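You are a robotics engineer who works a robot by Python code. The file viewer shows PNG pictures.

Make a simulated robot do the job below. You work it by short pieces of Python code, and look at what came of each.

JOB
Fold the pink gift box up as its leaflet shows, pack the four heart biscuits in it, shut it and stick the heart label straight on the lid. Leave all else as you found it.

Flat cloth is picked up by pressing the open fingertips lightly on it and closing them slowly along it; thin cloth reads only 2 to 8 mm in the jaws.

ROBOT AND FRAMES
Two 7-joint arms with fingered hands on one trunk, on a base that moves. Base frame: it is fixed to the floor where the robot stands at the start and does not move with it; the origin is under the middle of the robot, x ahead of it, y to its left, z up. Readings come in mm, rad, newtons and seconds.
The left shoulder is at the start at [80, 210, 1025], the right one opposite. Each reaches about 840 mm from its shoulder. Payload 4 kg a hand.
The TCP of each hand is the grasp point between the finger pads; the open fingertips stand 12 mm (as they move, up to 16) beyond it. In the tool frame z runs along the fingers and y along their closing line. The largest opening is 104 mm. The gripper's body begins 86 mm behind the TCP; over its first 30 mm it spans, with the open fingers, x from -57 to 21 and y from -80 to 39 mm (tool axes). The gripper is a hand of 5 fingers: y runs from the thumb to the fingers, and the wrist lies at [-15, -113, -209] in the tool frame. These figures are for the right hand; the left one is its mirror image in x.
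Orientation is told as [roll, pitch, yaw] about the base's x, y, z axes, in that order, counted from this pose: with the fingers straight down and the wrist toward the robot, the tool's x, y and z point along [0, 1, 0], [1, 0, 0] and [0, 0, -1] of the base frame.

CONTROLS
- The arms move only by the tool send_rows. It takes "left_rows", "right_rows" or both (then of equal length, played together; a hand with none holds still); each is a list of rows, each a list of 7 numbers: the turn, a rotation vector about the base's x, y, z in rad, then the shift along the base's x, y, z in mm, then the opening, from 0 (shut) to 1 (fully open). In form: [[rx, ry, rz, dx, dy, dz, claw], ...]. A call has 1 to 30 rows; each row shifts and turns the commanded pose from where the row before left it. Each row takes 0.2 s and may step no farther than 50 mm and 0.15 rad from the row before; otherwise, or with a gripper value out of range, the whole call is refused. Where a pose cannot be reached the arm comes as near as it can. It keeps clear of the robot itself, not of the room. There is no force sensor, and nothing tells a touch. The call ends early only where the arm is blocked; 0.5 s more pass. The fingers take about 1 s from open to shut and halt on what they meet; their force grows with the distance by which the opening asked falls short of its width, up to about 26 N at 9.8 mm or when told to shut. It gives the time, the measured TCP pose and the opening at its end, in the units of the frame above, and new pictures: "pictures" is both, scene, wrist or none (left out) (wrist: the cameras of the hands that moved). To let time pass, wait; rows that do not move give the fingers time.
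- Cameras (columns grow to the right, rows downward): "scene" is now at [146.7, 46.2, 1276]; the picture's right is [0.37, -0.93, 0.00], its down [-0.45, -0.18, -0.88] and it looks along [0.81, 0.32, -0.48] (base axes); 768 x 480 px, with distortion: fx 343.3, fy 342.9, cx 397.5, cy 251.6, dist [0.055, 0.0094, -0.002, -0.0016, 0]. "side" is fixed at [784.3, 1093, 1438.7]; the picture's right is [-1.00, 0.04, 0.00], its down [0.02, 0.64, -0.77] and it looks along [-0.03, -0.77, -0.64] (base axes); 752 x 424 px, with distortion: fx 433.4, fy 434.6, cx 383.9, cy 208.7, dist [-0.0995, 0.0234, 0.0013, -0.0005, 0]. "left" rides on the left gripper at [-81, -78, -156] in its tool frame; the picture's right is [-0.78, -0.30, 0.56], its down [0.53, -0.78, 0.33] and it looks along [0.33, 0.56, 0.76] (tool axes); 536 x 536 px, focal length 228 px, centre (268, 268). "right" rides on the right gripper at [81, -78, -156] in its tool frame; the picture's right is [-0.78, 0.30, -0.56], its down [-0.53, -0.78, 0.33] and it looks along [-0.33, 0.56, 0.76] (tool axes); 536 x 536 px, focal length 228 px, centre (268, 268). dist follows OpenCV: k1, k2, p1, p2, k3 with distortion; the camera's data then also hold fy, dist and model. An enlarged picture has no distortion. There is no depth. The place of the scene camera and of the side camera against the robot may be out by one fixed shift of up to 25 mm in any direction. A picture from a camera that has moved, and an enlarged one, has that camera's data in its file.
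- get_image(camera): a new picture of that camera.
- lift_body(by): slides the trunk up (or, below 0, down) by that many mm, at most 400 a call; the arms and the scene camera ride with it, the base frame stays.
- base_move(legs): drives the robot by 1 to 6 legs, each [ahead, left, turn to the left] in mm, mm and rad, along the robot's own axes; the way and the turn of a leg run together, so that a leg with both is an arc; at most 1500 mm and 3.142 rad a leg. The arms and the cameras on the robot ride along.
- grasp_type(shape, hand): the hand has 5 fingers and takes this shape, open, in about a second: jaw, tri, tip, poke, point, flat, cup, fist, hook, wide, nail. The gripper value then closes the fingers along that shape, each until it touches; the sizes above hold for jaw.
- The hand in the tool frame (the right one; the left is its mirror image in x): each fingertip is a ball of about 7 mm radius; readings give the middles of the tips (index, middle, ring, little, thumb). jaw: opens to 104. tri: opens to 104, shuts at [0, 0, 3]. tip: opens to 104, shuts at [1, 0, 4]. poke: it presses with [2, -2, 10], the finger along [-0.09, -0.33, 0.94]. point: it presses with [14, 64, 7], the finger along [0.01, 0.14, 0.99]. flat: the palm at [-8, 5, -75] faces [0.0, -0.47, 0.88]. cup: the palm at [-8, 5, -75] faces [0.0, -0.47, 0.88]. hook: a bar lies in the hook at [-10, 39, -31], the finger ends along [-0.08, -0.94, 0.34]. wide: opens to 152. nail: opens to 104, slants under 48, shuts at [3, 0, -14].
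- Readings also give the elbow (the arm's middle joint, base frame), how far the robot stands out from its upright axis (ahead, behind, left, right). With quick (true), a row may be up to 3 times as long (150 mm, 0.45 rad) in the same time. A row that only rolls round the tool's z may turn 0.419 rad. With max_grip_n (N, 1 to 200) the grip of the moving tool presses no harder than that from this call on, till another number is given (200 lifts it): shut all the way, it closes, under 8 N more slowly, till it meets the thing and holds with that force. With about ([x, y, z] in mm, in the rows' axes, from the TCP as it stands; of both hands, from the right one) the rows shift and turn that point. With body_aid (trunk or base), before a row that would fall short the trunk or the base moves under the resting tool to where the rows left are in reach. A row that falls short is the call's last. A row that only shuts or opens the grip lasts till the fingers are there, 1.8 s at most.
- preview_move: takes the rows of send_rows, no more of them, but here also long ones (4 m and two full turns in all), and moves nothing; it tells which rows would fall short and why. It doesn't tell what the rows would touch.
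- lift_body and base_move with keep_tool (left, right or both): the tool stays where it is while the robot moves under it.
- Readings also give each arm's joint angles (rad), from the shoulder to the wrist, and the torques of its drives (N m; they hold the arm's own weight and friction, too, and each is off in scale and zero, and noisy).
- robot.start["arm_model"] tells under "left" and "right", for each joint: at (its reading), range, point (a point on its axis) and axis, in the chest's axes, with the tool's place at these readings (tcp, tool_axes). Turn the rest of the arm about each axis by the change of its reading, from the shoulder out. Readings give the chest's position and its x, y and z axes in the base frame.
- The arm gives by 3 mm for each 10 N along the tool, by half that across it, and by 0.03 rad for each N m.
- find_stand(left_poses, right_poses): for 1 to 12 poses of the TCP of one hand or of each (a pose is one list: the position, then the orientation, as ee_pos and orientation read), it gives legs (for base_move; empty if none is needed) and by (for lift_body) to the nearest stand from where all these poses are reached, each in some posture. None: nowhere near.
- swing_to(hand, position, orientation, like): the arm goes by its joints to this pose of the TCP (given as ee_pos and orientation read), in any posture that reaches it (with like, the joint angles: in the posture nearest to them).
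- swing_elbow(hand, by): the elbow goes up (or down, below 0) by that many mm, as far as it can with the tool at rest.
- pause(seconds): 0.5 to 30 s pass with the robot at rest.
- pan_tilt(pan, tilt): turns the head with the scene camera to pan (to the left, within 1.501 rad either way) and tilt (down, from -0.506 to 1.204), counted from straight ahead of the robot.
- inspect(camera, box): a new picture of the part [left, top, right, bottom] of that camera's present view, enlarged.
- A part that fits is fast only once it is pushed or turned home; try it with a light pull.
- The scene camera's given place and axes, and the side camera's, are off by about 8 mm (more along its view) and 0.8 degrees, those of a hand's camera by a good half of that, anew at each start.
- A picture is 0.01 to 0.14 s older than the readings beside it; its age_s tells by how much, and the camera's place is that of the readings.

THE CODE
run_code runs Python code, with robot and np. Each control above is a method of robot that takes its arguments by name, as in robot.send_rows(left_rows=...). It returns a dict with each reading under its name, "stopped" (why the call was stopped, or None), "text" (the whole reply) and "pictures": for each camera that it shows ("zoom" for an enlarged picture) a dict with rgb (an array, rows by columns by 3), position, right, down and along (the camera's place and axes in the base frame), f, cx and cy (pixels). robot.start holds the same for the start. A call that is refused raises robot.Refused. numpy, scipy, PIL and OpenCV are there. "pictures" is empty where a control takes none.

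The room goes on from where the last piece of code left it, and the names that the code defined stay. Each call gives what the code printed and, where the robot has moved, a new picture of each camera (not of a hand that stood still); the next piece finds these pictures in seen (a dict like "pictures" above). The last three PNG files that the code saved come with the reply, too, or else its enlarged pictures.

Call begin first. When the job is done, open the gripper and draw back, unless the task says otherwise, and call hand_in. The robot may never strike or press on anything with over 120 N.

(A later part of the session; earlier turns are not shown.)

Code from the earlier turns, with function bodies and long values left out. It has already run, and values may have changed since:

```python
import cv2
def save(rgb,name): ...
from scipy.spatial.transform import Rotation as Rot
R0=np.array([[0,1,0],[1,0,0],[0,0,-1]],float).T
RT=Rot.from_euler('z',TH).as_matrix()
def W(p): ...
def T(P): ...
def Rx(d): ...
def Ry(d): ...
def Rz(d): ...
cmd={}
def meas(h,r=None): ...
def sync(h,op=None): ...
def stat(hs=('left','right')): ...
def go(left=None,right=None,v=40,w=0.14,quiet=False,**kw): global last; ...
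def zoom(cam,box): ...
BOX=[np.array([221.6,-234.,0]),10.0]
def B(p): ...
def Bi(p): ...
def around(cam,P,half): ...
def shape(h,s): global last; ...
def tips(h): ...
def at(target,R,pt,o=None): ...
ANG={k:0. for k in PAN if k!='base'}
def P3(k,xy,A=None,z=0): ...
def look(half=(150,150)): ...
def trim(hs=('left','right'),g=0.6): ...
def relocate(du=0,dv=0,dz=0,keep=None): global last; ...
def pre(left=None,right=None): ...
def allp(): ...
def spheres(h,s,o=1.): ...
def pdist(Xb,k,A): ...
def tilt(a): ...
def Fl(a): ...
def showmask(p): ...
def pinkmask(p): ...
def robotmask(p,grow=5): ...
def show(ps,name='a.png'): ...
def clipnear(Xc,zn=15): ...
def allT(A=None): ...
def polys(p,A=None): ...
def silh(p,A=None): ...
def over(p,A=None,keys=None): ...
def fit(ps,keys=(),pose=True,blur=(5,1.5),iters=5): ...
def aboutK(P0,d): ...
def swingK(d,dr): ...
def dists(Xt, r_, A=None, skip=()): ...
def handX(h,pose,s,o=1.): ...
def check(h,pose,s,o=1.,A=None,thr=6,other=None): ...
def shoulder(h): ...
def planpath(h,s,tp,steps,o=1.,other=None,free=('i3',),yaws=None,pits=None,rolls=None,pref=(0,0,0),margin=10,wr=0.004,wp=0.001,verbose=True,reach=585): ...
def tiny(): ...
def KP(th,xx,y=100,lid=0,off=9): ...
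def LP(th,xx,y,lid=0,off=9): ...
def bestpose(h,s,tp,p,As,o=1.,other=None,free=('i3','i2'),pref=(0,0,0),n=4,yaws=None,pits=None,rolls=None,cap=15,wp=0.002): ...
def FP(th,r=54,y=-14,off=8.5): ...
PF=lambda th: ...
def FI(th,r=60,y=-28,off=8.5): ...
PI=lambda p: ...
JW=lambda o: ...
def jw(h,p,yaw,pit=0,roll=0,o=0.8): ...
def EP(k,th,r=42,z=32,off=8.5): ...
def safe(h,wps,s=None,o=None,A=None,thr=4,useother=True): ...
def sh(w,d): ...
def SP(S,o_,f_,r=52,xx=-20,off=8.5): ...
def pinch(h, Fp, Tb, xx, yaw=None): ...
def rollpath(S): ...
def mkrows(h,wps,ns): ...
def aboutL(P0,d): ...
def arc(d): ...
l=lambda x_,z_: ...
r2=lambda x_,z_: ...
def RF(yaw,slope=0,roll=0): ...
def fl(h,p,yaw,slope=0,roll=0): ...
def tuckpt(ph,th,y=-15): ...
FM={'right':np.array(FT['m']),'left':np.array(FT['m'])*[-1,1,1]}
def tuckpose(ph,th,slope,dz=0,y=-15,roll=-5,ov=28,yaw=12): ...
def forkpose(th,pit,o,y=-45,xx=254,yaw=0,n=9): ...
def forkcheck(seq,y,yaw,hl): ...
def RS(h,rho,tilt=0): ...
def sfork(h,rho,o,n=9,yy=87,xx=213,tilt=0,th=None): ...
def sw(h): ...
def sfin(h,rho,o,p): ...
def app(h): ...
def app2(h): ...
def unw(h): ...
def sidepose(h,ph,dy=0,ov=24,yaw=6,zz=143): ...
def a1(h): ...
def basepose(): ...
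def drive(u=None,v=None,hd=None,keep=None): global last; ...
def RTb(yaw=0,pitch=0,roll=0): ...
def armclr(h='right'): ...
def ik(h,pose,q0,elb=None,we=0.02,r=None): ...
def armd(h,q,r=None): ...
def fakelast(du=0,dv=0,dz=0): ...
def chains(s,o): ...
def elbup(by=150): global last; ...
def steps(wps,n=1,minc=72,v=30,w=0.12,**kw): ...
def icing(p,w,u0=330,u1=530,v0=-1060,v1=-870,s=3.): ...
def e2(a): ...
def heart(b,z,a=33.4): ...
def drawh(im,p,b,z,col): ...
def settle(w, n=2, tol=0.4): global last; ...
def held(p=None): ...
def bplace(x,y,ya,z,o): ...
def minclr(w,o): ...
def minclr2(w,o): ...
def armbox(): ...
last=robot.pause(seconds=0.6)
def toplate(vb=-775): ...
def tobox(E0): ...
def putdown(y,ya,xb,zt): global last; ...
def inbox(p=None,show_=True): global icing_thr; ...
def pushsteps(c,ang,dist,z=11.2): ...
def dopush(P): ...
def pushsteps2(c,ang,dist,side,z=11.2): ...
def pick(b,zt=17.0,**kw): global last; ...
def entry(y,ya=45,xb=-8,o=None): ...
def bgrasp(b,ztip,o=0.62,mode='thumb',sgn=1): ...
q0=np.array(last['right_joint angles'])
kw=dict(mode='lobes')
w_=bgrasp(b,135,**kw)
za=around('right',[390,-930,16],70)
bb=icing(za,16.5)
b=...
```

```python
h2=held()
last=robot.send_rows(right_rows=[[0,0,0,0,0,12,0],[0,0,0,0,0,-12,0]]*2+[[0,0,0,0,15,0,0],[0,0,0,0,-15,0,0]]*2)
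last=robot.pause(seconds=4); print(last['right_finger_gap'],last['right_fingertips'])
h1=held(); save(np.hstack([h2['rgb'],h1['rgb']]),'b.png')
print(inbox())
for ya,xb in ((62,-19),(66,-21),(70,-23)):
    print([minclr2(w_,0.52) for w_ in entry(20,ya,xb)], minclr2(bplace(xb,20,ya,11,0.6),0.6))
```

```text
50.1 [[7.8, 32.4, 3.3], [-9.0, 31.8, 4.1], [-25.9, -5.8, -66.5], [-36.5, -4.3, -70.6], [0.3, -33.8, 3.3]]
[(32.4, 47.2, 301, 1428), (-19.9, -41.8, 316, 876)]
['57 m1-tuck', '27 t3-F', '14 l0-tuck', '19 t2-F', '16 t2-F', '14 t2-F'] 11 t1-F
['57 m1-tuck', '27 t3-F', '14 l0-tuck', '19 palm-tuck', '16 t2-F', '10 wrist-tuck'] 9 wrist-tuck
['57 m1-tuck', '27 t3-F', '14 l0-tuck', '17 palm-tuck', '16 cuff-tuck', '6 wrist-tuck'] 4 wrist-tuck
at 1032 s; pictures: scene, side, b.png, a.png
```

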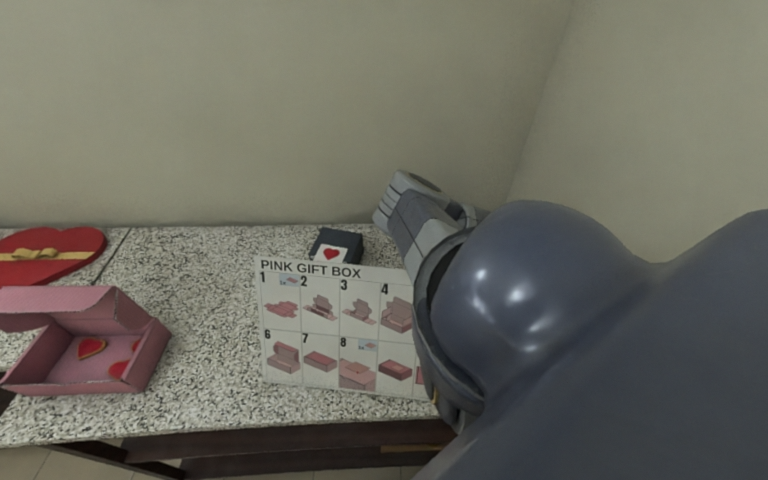

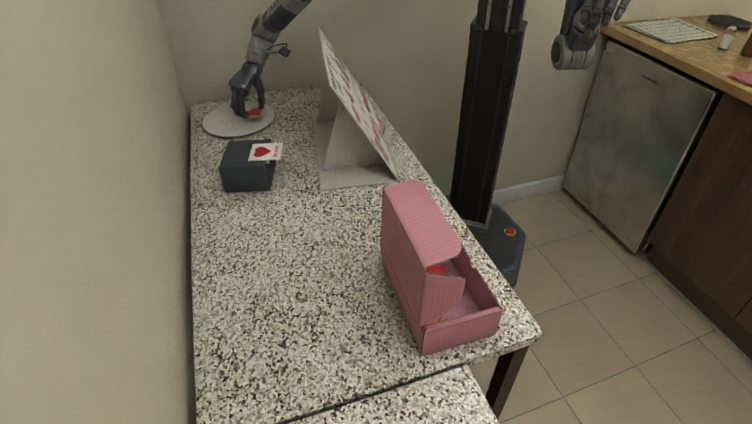

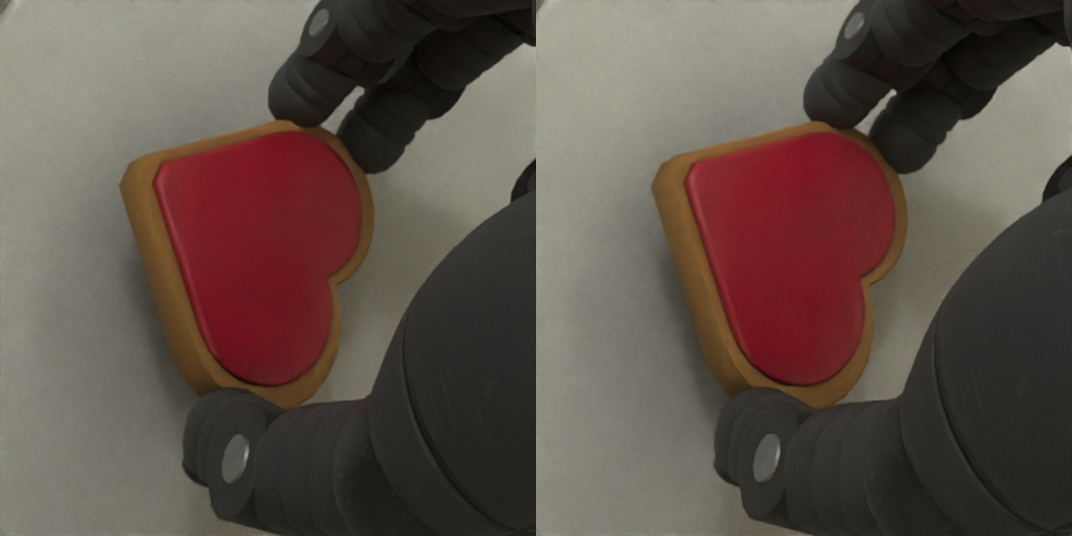

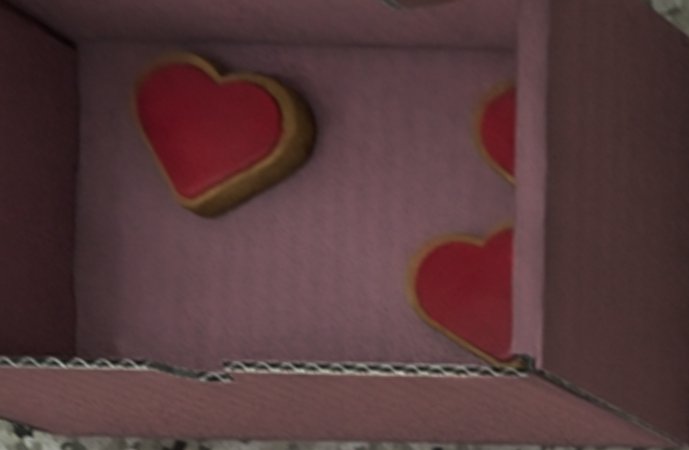

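```python
def putdown(y,ya,xb,zt,oo=0.54):
    global last
    E=entry(y,ya,xb,0.)
    safe('right',[(a,b,oo-0.08) for a,b,_ in E[1:]],thr=6)
    go(right=E[1:],v=20,w=0.1); print(armbox(),last['right_finger_gap']); trim(['right'],g=0.4)
    go(right=[bplace(xb,y,ya,zt,0.)],v=5); print(np.array([Bi(t) for t in tips('right')[[0,1,4]]]))
    h1=held(); save(h1['rgb'],'b.png')
    go(right=[bplace(xb,y,ya,zt,oo)],quiet=True); last=robot.pause(seconds=0.6); print(np.array([Bi(t) for t in tips('right')[[0,1,4]]]))
    go(right=entry(y,ya,xb,oo)[::-1],v=25,w=0.12)
p,R,_=cmd['right']; steps([(p+[25,0,25],R,0.)],v=20)
tobox(entry(14,65,-21,0.)[0]); putdown(14,65,-21,11.8,0.59)
go(right=[(cmd['right'][0]+[-50,50,20],cmd['right'][1],None)],quiet=True)
ps=look((170,130)); fit(ps,('lid',)); save(ps[1]['rgb'],'c.png'); print(inbox())
```

```text
[ 412. -934.   61.] leaflet 126 wall 140 elbow [ 177. -825.  444.] wrist [  329. -1016.   269.] [ 0.8  1.2  2.1  0.8 -0.9 -1.  -1.9]
[ 410. -933.  131.] leaflet 138 wall 140 elbow [ 182. -798.  487.] wrist [  327. -1016.   339.] [ 0.7  1.3  2.   1.  -0.9 -1.2 -1.9]
[ 441. -901.  199.] leaflet 210 wall 256 elbow [ 148. -703.  560.] wrist [ 328. -890.  408.] [ 0.4  1.6  2.1  1.3 -1.2 -0.5 -0.9]
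elb None leaflet 216 wall 256 elbow [ 164. -755.  623.] wrist [ 328. -890.  409.] [ 0.5  1.8  2.5  1.3 -1.4 -0.3 -1.1]
base [-325.1 -484.1   49.6] z 550 t 1040.0
[ 330. -400.  210.] leaflet 119 wall 593 elbow [  15. -292.  576.] wrist [ 206. -453.  408.] [-0.2  1.6  2.2  1.7 -0.6 -0.7 -1.5]
[ 108. -342.  171.] leaflet 180 wall 594 elbow [-261. -305.  504.] wrist [ -28. -421.  353.] [-1.2  1.4  2.5  2.1  0.3 -0.7 -1.9]
[  38. -230.  149.] leaflet 297 wall 594 elbow [-348. -386.  487.] wrist [-107. -321.  319.] [-1.6  1.3  2.3  1.8  0.5 -0.2 -2. ]
right pos [  53.6 -132.2  137.3] err [ 0.1 -1.  -1.1] rot err [-0.   0.2  0.1] gap 49.2 q [-1.37, 1.3, 2.2, 1.49, 0.41, -0.0, -2.06] elb [-305.2 -342.8  477.7]
('eFR', 176) 49.2
safe right []
right pos [ 115.6 -132.2   31.8] err [0.8 0.3 0.1] rot err [0.1 0.2 0. ] gap 49.6 q [-0.62, 1.31, 2.5, 1.16, -0.41, -0.48, -2.0] elb [ -95.4 -267.4  483.7]
('tuck', 27) 49.6
right pos [ 114.5 -132.9   15.3] err [ 0.6 -0.4 -0.2] rot err [ 0.1  0.1 -0. ] gap 49.6 q [-0.66, 1.22, 2.4, 1.09, -0.41, -0.51, -1.85] elb [-110.  -275.7  460.3]
[[-15.9  44.3  11.6]
 [  0.3  37.8  12.4]
 [-35.1 -16.7  12.5]]
[[-12.7  52.   11.8]
 [  3.4  43.4  12.2]
 [-36.6 -20.9  12.9]]
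right pos [  53.4 -132.6  139.8] err [-0.1 -1.4  1.4] rot err [-0.1 -0.2  0.1] gap 62.4 q [-1.37, 1.3, 2.2, 1.49, 0.01, 0.0, -1.66] elb [-303.1 -340.8  480.5]
BOX [ 134.4 -147.4] -1.25 {'lid': -2.4} cost 2198
[(34.2, 48.9, 270, 1367), (31.7, -64.1, 319, 1072), (-14.9, -46.9, 122, 1055), (-23.3, 16.5, 250, 1021)]
at 1057 s; pictures: scene, right, left, side, b.png, c.png, a.png
```

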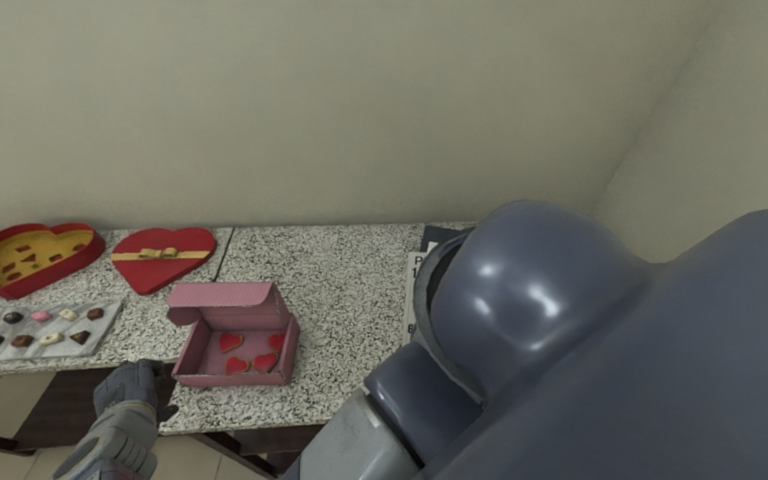

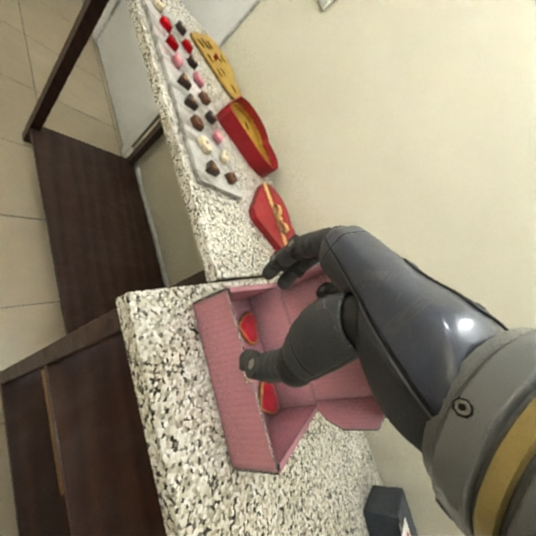

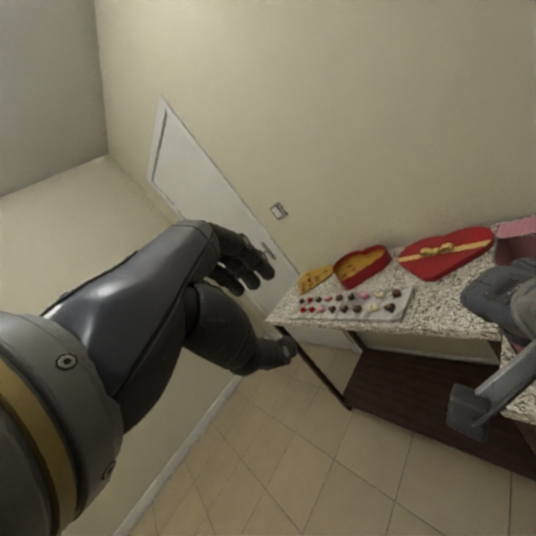

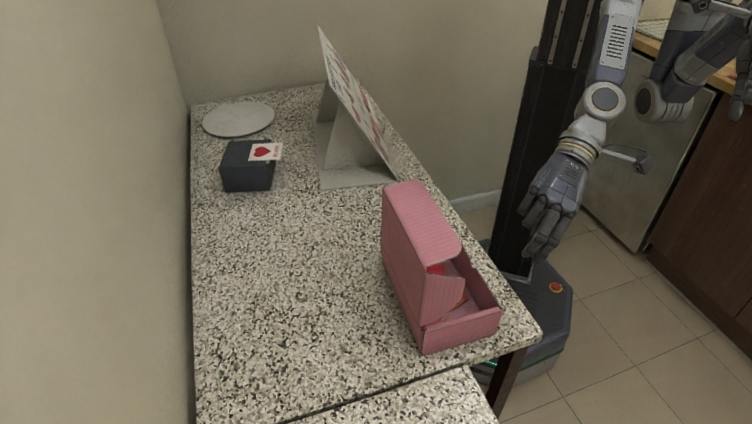

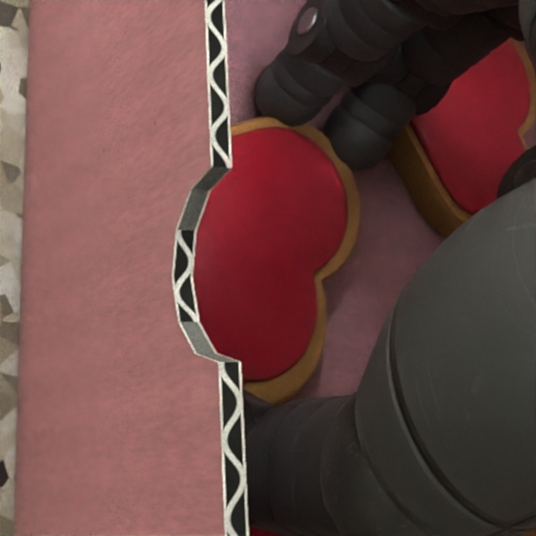

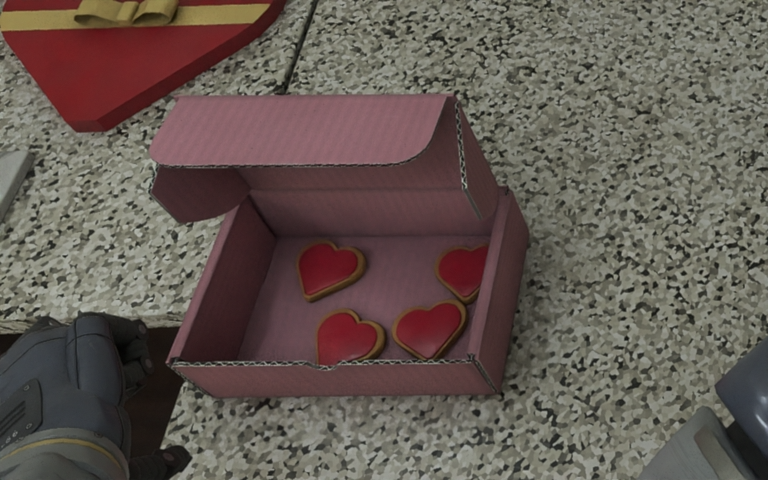

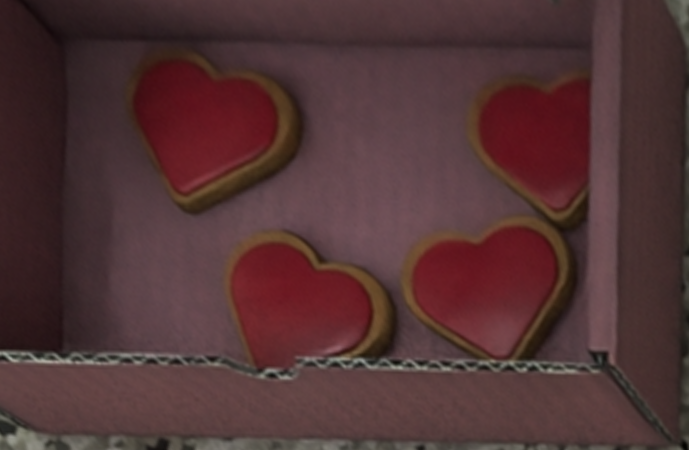

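```python
go(right=[(np.array([-20,-130,330.]),Ry(-35)@RTb(45,0),0.6)],quiet=True,max_grip_n=200)
drive(-600,-420); print(last['stands out'])
last=robot.swing_elbow(hand='right',by=-250); sync('right'); print(last['right_joint angles'],T(last['right_elbow']))
drive(hd=0); last=robot.pan_tilt(pan=0,tilt=0.95); stat()
```

```text
base [-600.1 -420.8   49. ] z 546 t 1062.0
[520.0, 270.0, 327.0, 285.0]
[-1.543, 0.6, 0.791, 1.723, 1.778, 1.33, -2.796] [-508.6 -402.8  293. ]
base [-601.7 -426.3    0.2] z 547 t 1066.9
left pos [-150.1 -200.7  411.1] err [-0.   0.5 -0.1] rot err [-0.1  0.   0. ] gap 51.4 q [0.92, 0.08, -0.52, 2.43, 0.61, -1.24, -0.32] elb [-522.3 -201.9  246.2]
right pos [-128.9 -421.4  331.3] err [-0.   0.5  0. ] rot err [-0.1 -0.  -0. ] gap 63.5 q [-1.54, 0.6, 0.79, 1.72, 1.78, 1.33, -2.8] elb [-525.  -474.8  295.3]
at 1068 s; pictures: scene, right, left, side
```

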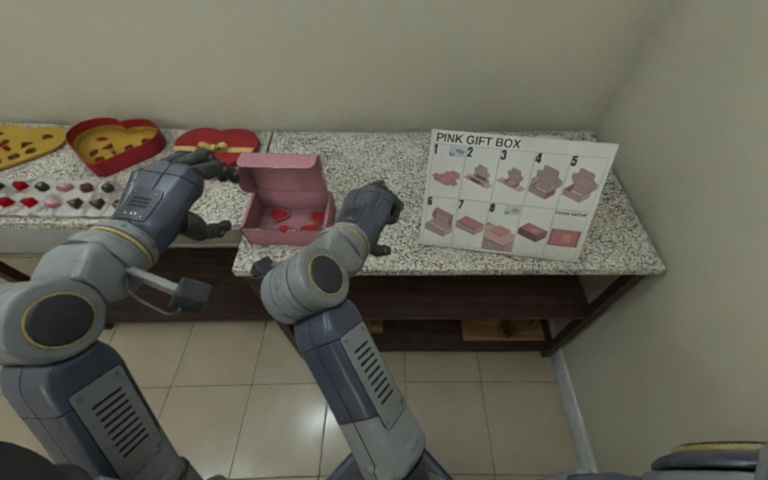

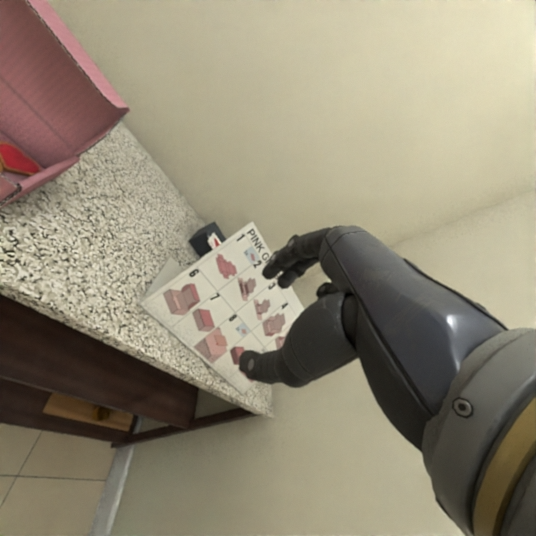

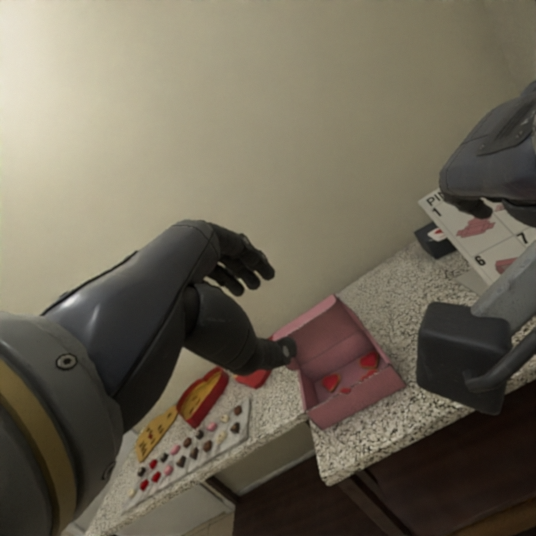

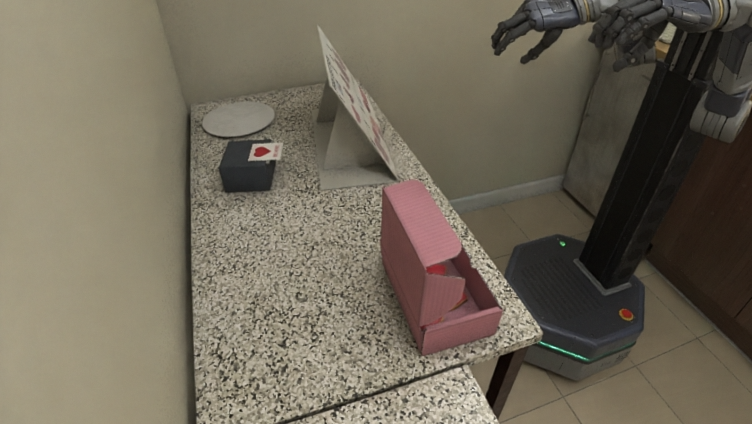

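```python
p=zoom('scene',[460,195,610,270]); save(p['rgb'],'a.png'); pLF=p
p=zoom('scene',[535,210,595,256]); save(p['rgb'],'b.png'); pLF2=p
drive(-620,-150)
def swing(h,pos,R,like=None):
    global last
    Rw=RT@R; ori=Rot.from_matrix(Rw@R0.T).as_euler('xyz')
    kw={'like':[float(x) for x in like]} if like is not None else {}
    last=robot.swing_to(hand=h,position=W(pos).tolist(),orientation=ori.tolist(),**kw); sync(h); print(last['stopped'],np.round(meas(h)[0]),np.round(last[h+'_joint angles'],2))
print(last['right_orientation'],Rot.from_matrix(RT@meas('right')[1]@R0.T).as_euler('xyz'))
pose=(np.array([-110,-400,420.]),RTb(10,-35)); q,e=ik('right',pose,np.array([0.7,0.8,-1.1,2.1,0.2,-1.1,0.7])); print(q,e)
swing('right',*pose,like=q)
```

```text
base [-618.2 -147.2    0.5] z 546 t 1071.1
[-0.459, -0.419, 0.321] [-0.5 -0.4  0.3]
[ 1.2  0.6 -1.   2.2  0.7 -1.2  0.1] 0.005067148834829144
None [-109. -401.  420.] [ 1.3  0.7 -1.1  2.2  0.7 -1.1  0.1]
at 1079 s; pictures: scene, right, left, side, a.png, b.png
```

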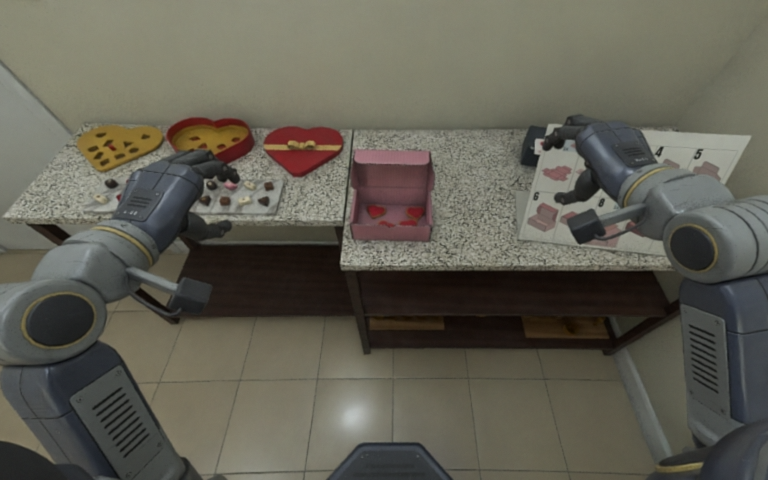

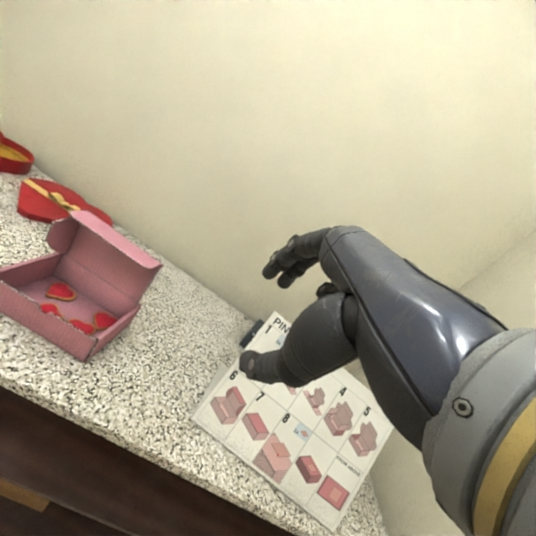

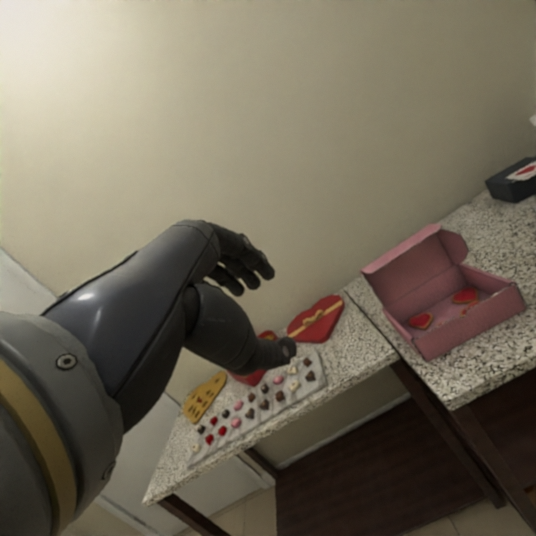

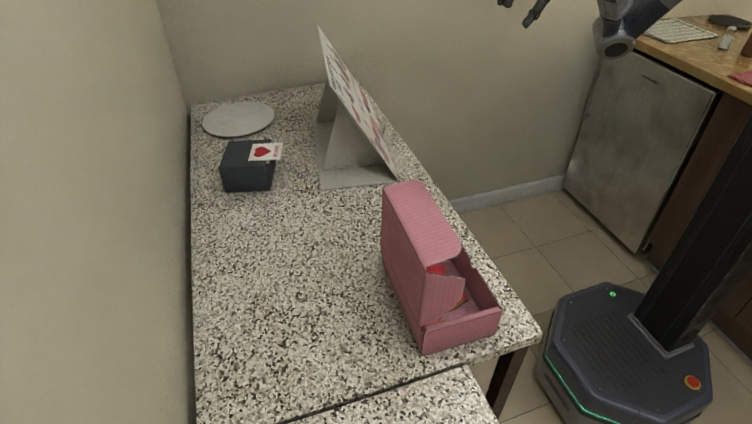

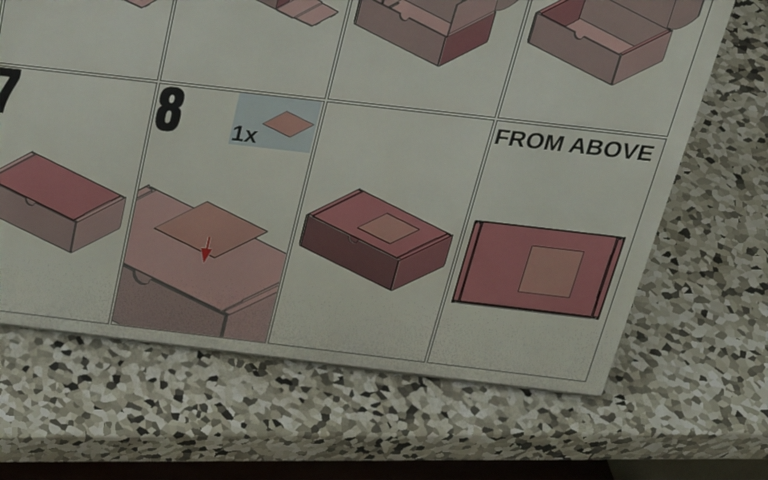

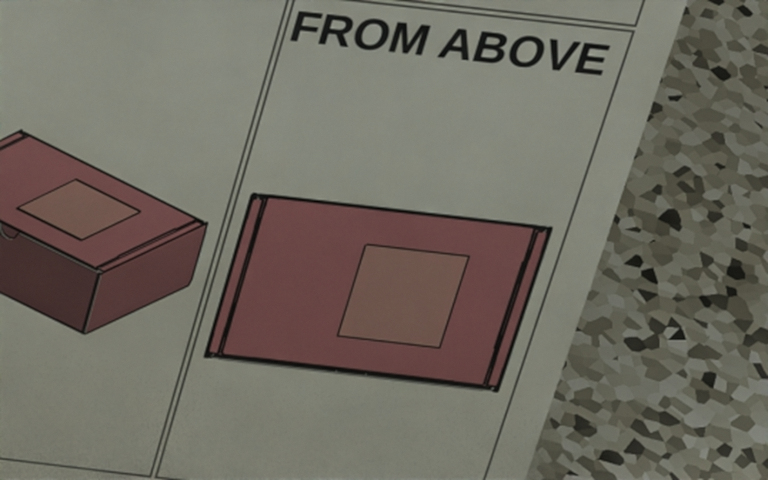

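```python
drive(-490,-150); relocate(dz=-110)
shape('right','flat')
ps=[around('side',B([30,0,120]),150),around('scene',B([30,0,110]),110)]; fit(ps,('lid','fL','fR','tuck')); save(over(ps[1]),'a.png'); save(ps[1]['rgb'],'b.png'); save(over(ps[0]),'c.png')
```

```text
base [-485.1 -152.8    0.4] z 547 t 1080.7
chest [-483.5 -150.3  437.9] [73.0, 387.4, 0.298]
BOX [ 134.3 -146.7] -1.02 {'lid': -2.6, 'fL': 86.0, 'fR': 81.0, 'tuck': 82.8} cost 2303
at 1083 s; pictures: scene, right, left, side, a.png, b.png, c.png
```

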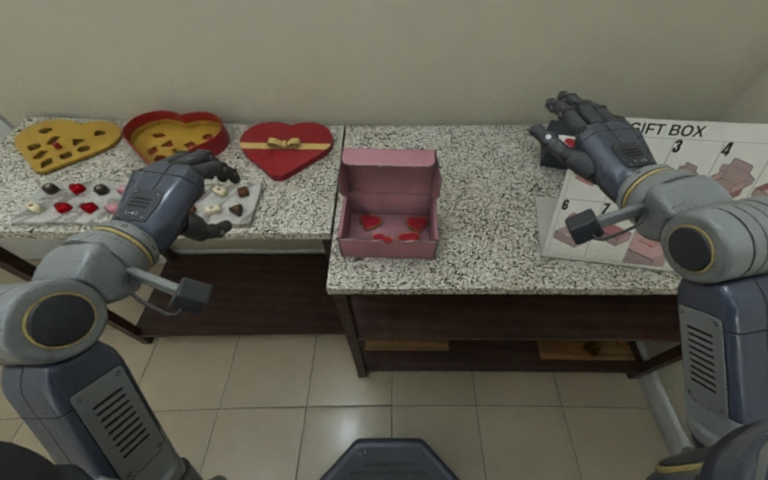

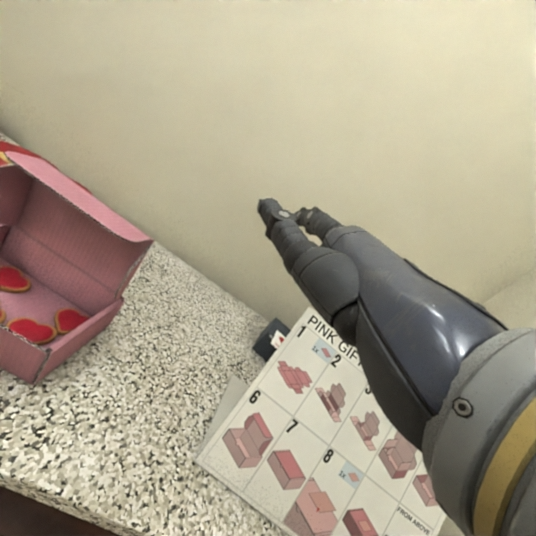

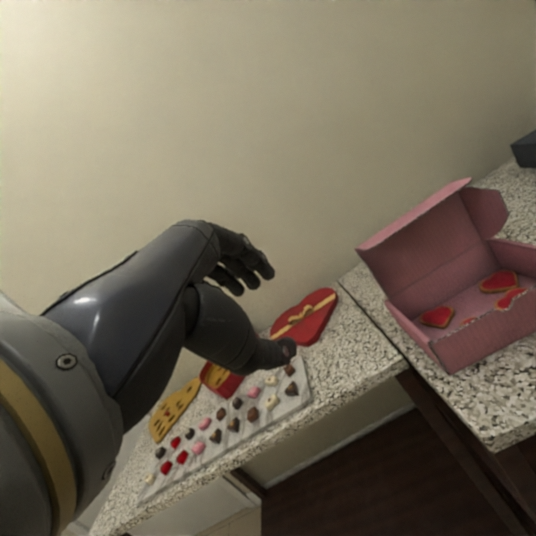

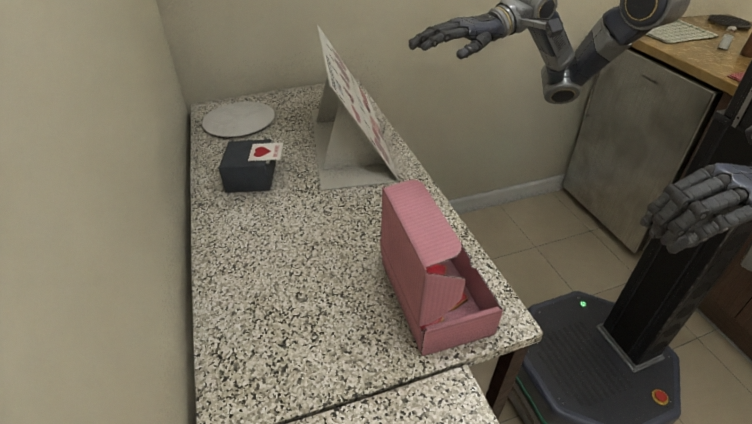

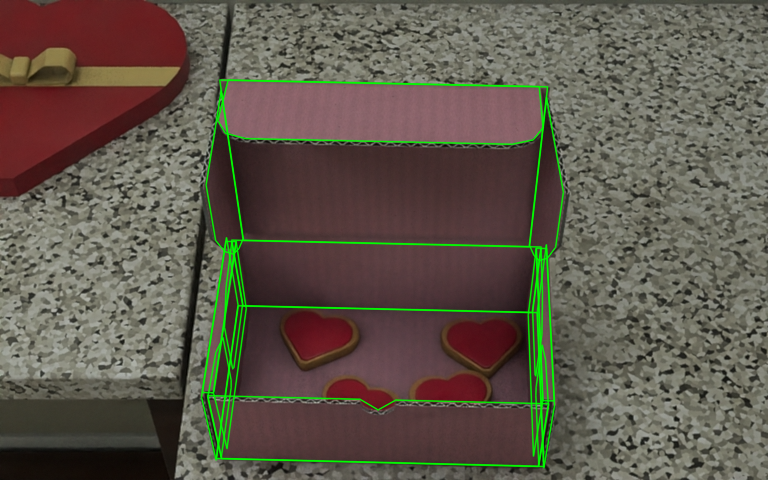

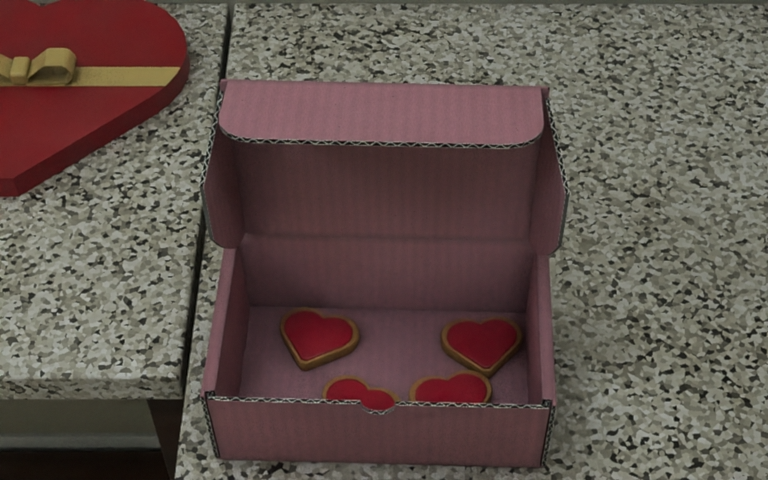

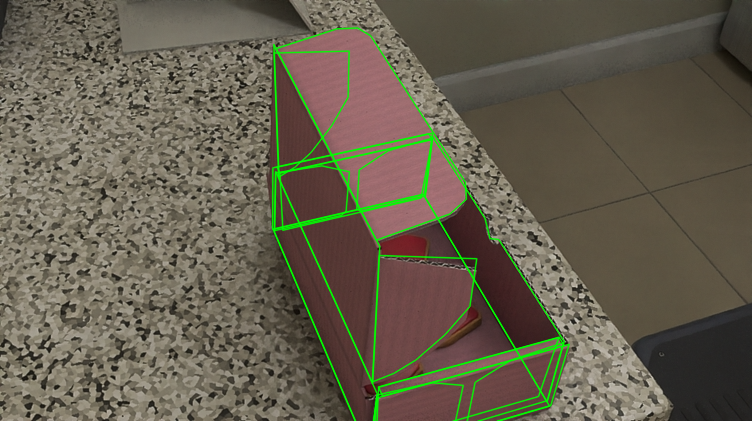

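```python
ANG.update(fL=84,fR=80)
def lidpose(th,slope,dz=0,y=-12,ov=24,yaw=10,roll=-5):
    A={'lid':th}; p=P3('lid',(265.5,y),A)+[ov,0,35]
    for _ in range(16):
        w=fl('right',p,yaw,slope,roll); X,r_,nm=handX('right',w,'flat'); D=dists(X,r_,A); p=p-[0,0,0.8*min(D['tuck'].min(),D['lid'].min())]
    return fl('right',p+[0,0,dz],yaw,slope,roll)
seq=[(-2.6,33,12),(-2.6,33,-2),(8,32,-4),(17,28,-4),(26,24,-4)]
ws=[lidpose(*s) for s in seq]
for w_,s in zip(ws,seq): print(np.round(Bi(w_[0]+w_[1]@FM['right']),1),check('right',w_,'flat',A={'lid':s[0]},thr=3))
w0=sh(ws[0],[-40,0,50]); safe('right',[w0,ws[0]]); pre(right=[w0]+ws)
go(right=[w0,ws[0]],quiet=True); trim(['right']); go(right=ws[1:],v=6,w=0.05); print(np.array([Bi(t) for t in tips('right')[:3]]))
ps=[around('side',B([30,0,100]),150),around('scene',B([30,0,100]),110)]; ANG.update(lid=24); fit(ps,('lid',)); save(ps[1]['rgb'],'b.png'); save(over(ps[0]),'c.png')
```

```text
[ 94.8 -12.  213.6] 
[ 94.8 -12.  199.6] i3-lid:-1 i3-tuck:-2 t3-tuck:-0 i2-tuck:1
[ 70.8 -12.  196.5] i3-lid:-3 m2-lid:2 i2-lid:3 i3-tuck:-3 i2-tuck:0 m2-tuck:1
[ 50.9 -12.  193.1] i3-lid:-3 m2-lid:2 i2-lid:3 i3-tuck:-3 i2-tuck:1 m2-tuck:1
[ 32.  -12.  186.7] i3-lid:-4 m2-lid:1 r3-lid:2 i3-tuck:-3 m2-tuck:1 i2-tuck:1
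safe right []
['every row is in reach']
right pos [  71.4 -170.5  137.3] err [ 0.1 -0.2  2.1] rot err [ 0.2 -0.7  0. ] gap 0.2 q [0.44, 0.7, -1.29, 1.71, -0.04, -1.22, 0.82] elb [-237.6 -455.5  203.1]
[[ 16.5   8.4 192.6]
 [ 31.  -11.5 189.9]
 [ 26.3 -34.1 193.5]]
BOX [ 132.2 -147.3] -1.58 {'lid': 24.9} cost 2296
at 1089 s; pictures: scene, right, side, b.png, c.png
```

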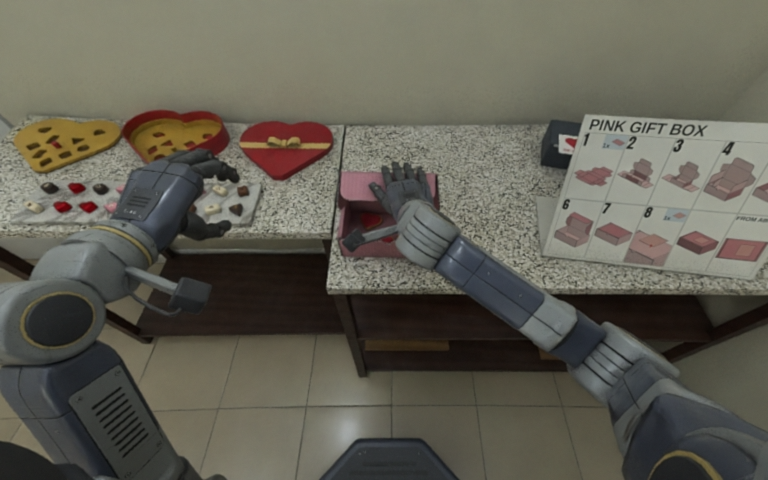

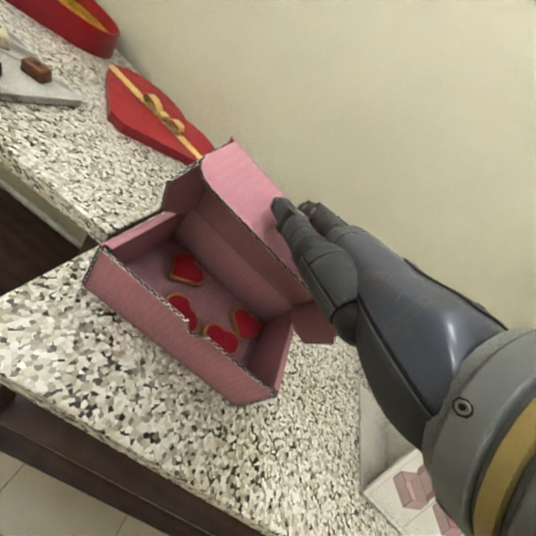

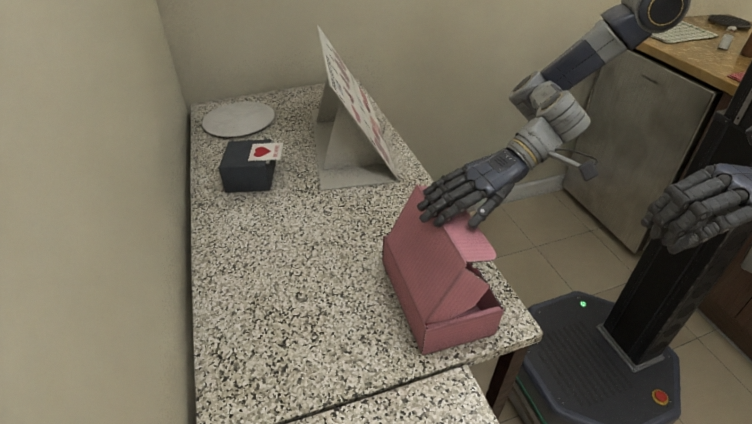

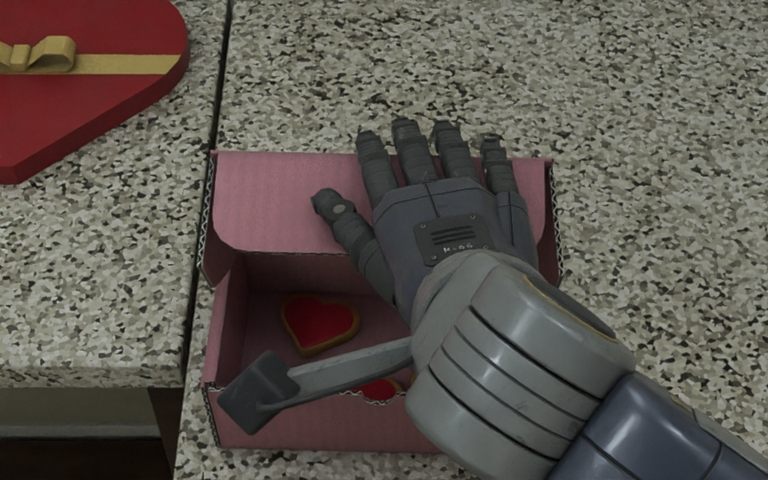

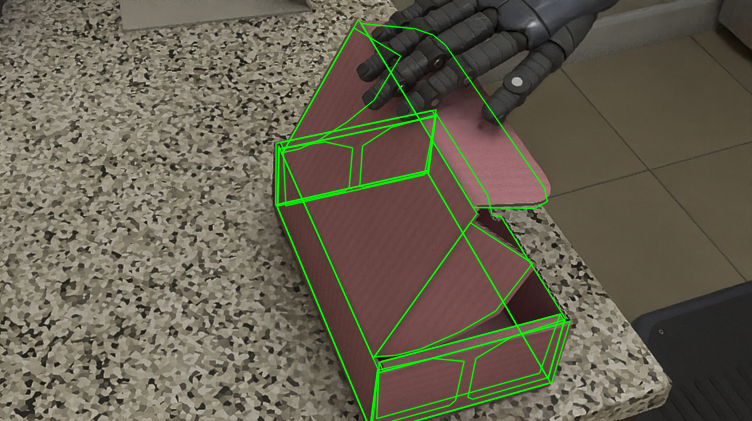

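```python
def flapviews():
    a=around('side',B([25,102,75]),45); b=around('scene',B([10,102,85]),35); c=around('scene',B([10,-102,85]),35); d=around('right',B([10,-102,85]),70)
    f=lambda p: cv2.resize(p['rgb'],(int(p['rgb'].shape[1]*400/p['rgb'].shape[0]),400))
    r1=np.hstack([f(a),f(d)]); r2=np.hstack([f(b),f(c)]); w_=max(r1.shape[1],r2.shape[1])
    save(np.vstack([np.pad(r,((0,0),(0,w_-r.shape[1]),(0,0))) for r in (r1,r2)]),'a.png')
go(right=[lidpose(33,20,-3)],v=4,w=0.04)
flapviews(); ps=[around('side',B([30,0,100]),150)]; ANG.update(lid=32); fit(ps,('lid',),pose=False)
```

```text
right pos [  57.7 -168.9  125.8] err [-1.3  0.5  2.9] rot err [ 0.4 -1.   0.3] gap 0.2 q [0.5, 0.59, -1.38, 1.74, -0.22, -1.14, 0.87] elb [-267.4 -455.4  188.3]
BOX [ 132.2 -147.3] -1.58 {'lid': 36.1} cost 535
at 1091 s; pictures: scene, right, side, a.png
```

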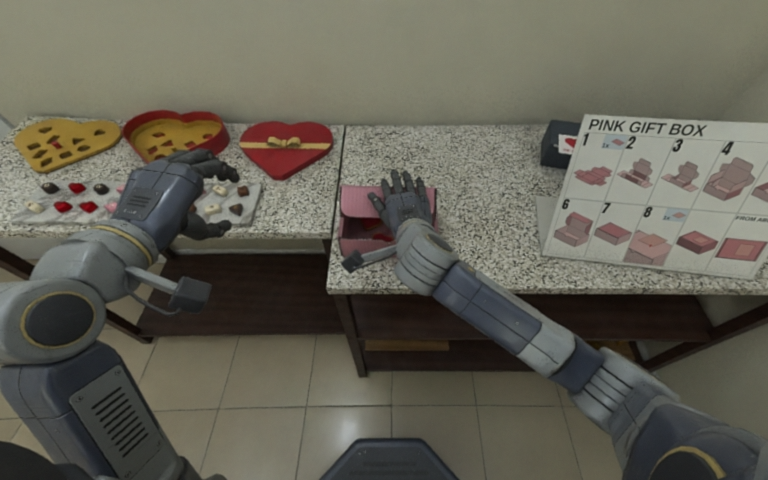

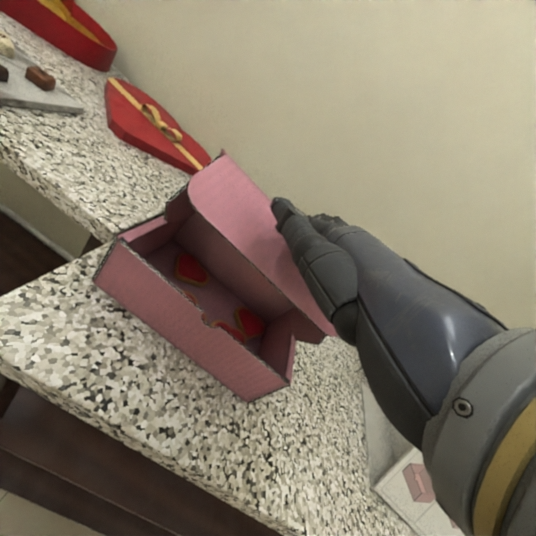

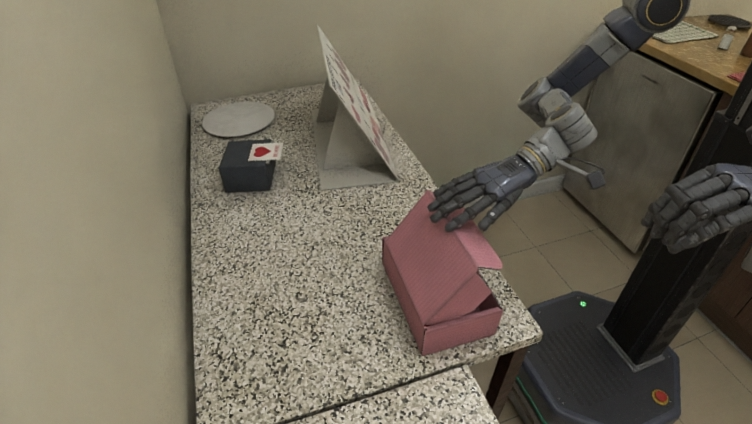

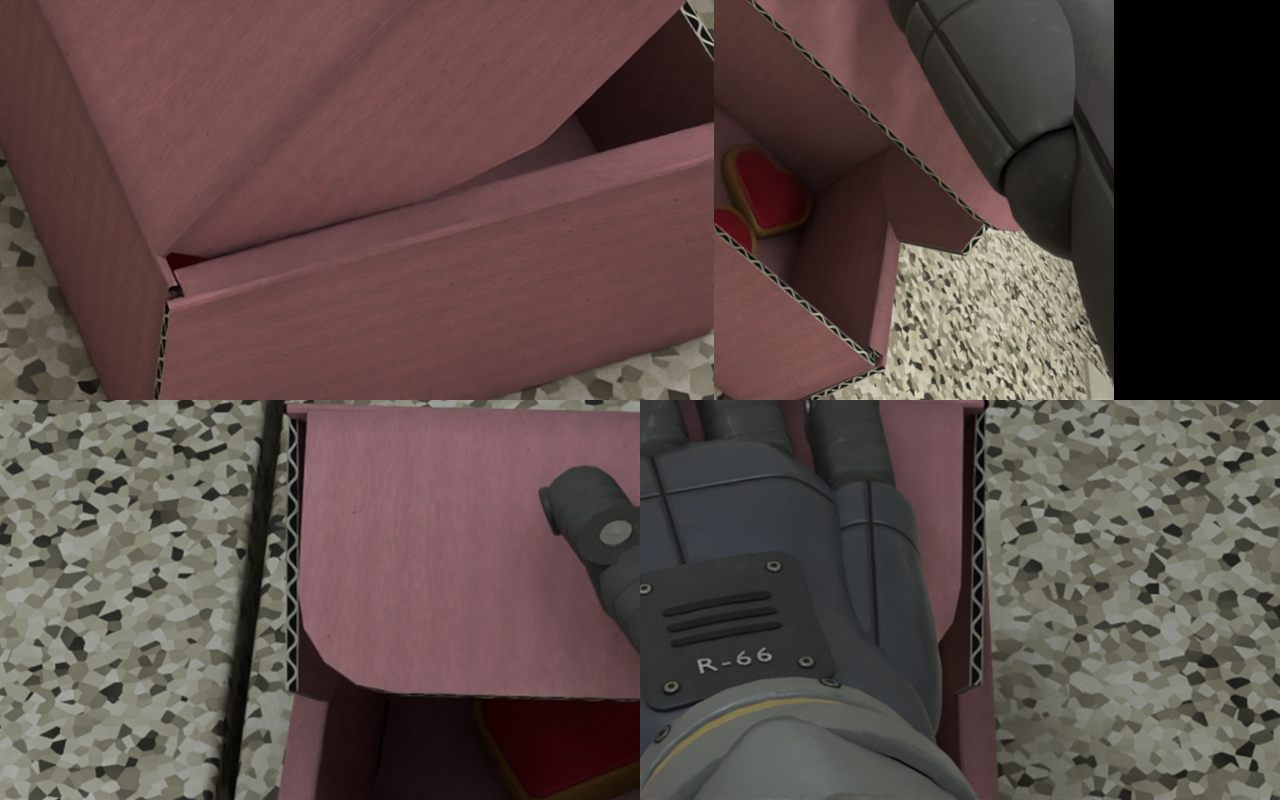

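```python
go(right=[lidpose(40,17,-2),lidpose(47,13,-2)],v=4,w=0.04)
flapviews(); ps=[around('side',B([20,0,90]),150)]; ANG.update(lid=48,fL=89,fR=89); fit(ps,('lid','tuck'),pose=False); save(over(ps[0]),'c.png')
```

```text
right pos [  40.7 -166.3   96.4] err [-1.9  1.4  1.4] rot err [ 0.  -0.5 -0.1] gap 0.2 q [0.67, 0.42, -1.56, 1.72, -0.52, -0.99, 0.98] elb [-319.7 -450.3  164.8]
BOX [ 132.2 -147.3] -1.58 {'lid': 50.5, 'tuck': 80.8} cost 330
at 1093 s; pictures: scene, right, side, a.png, c.png
```

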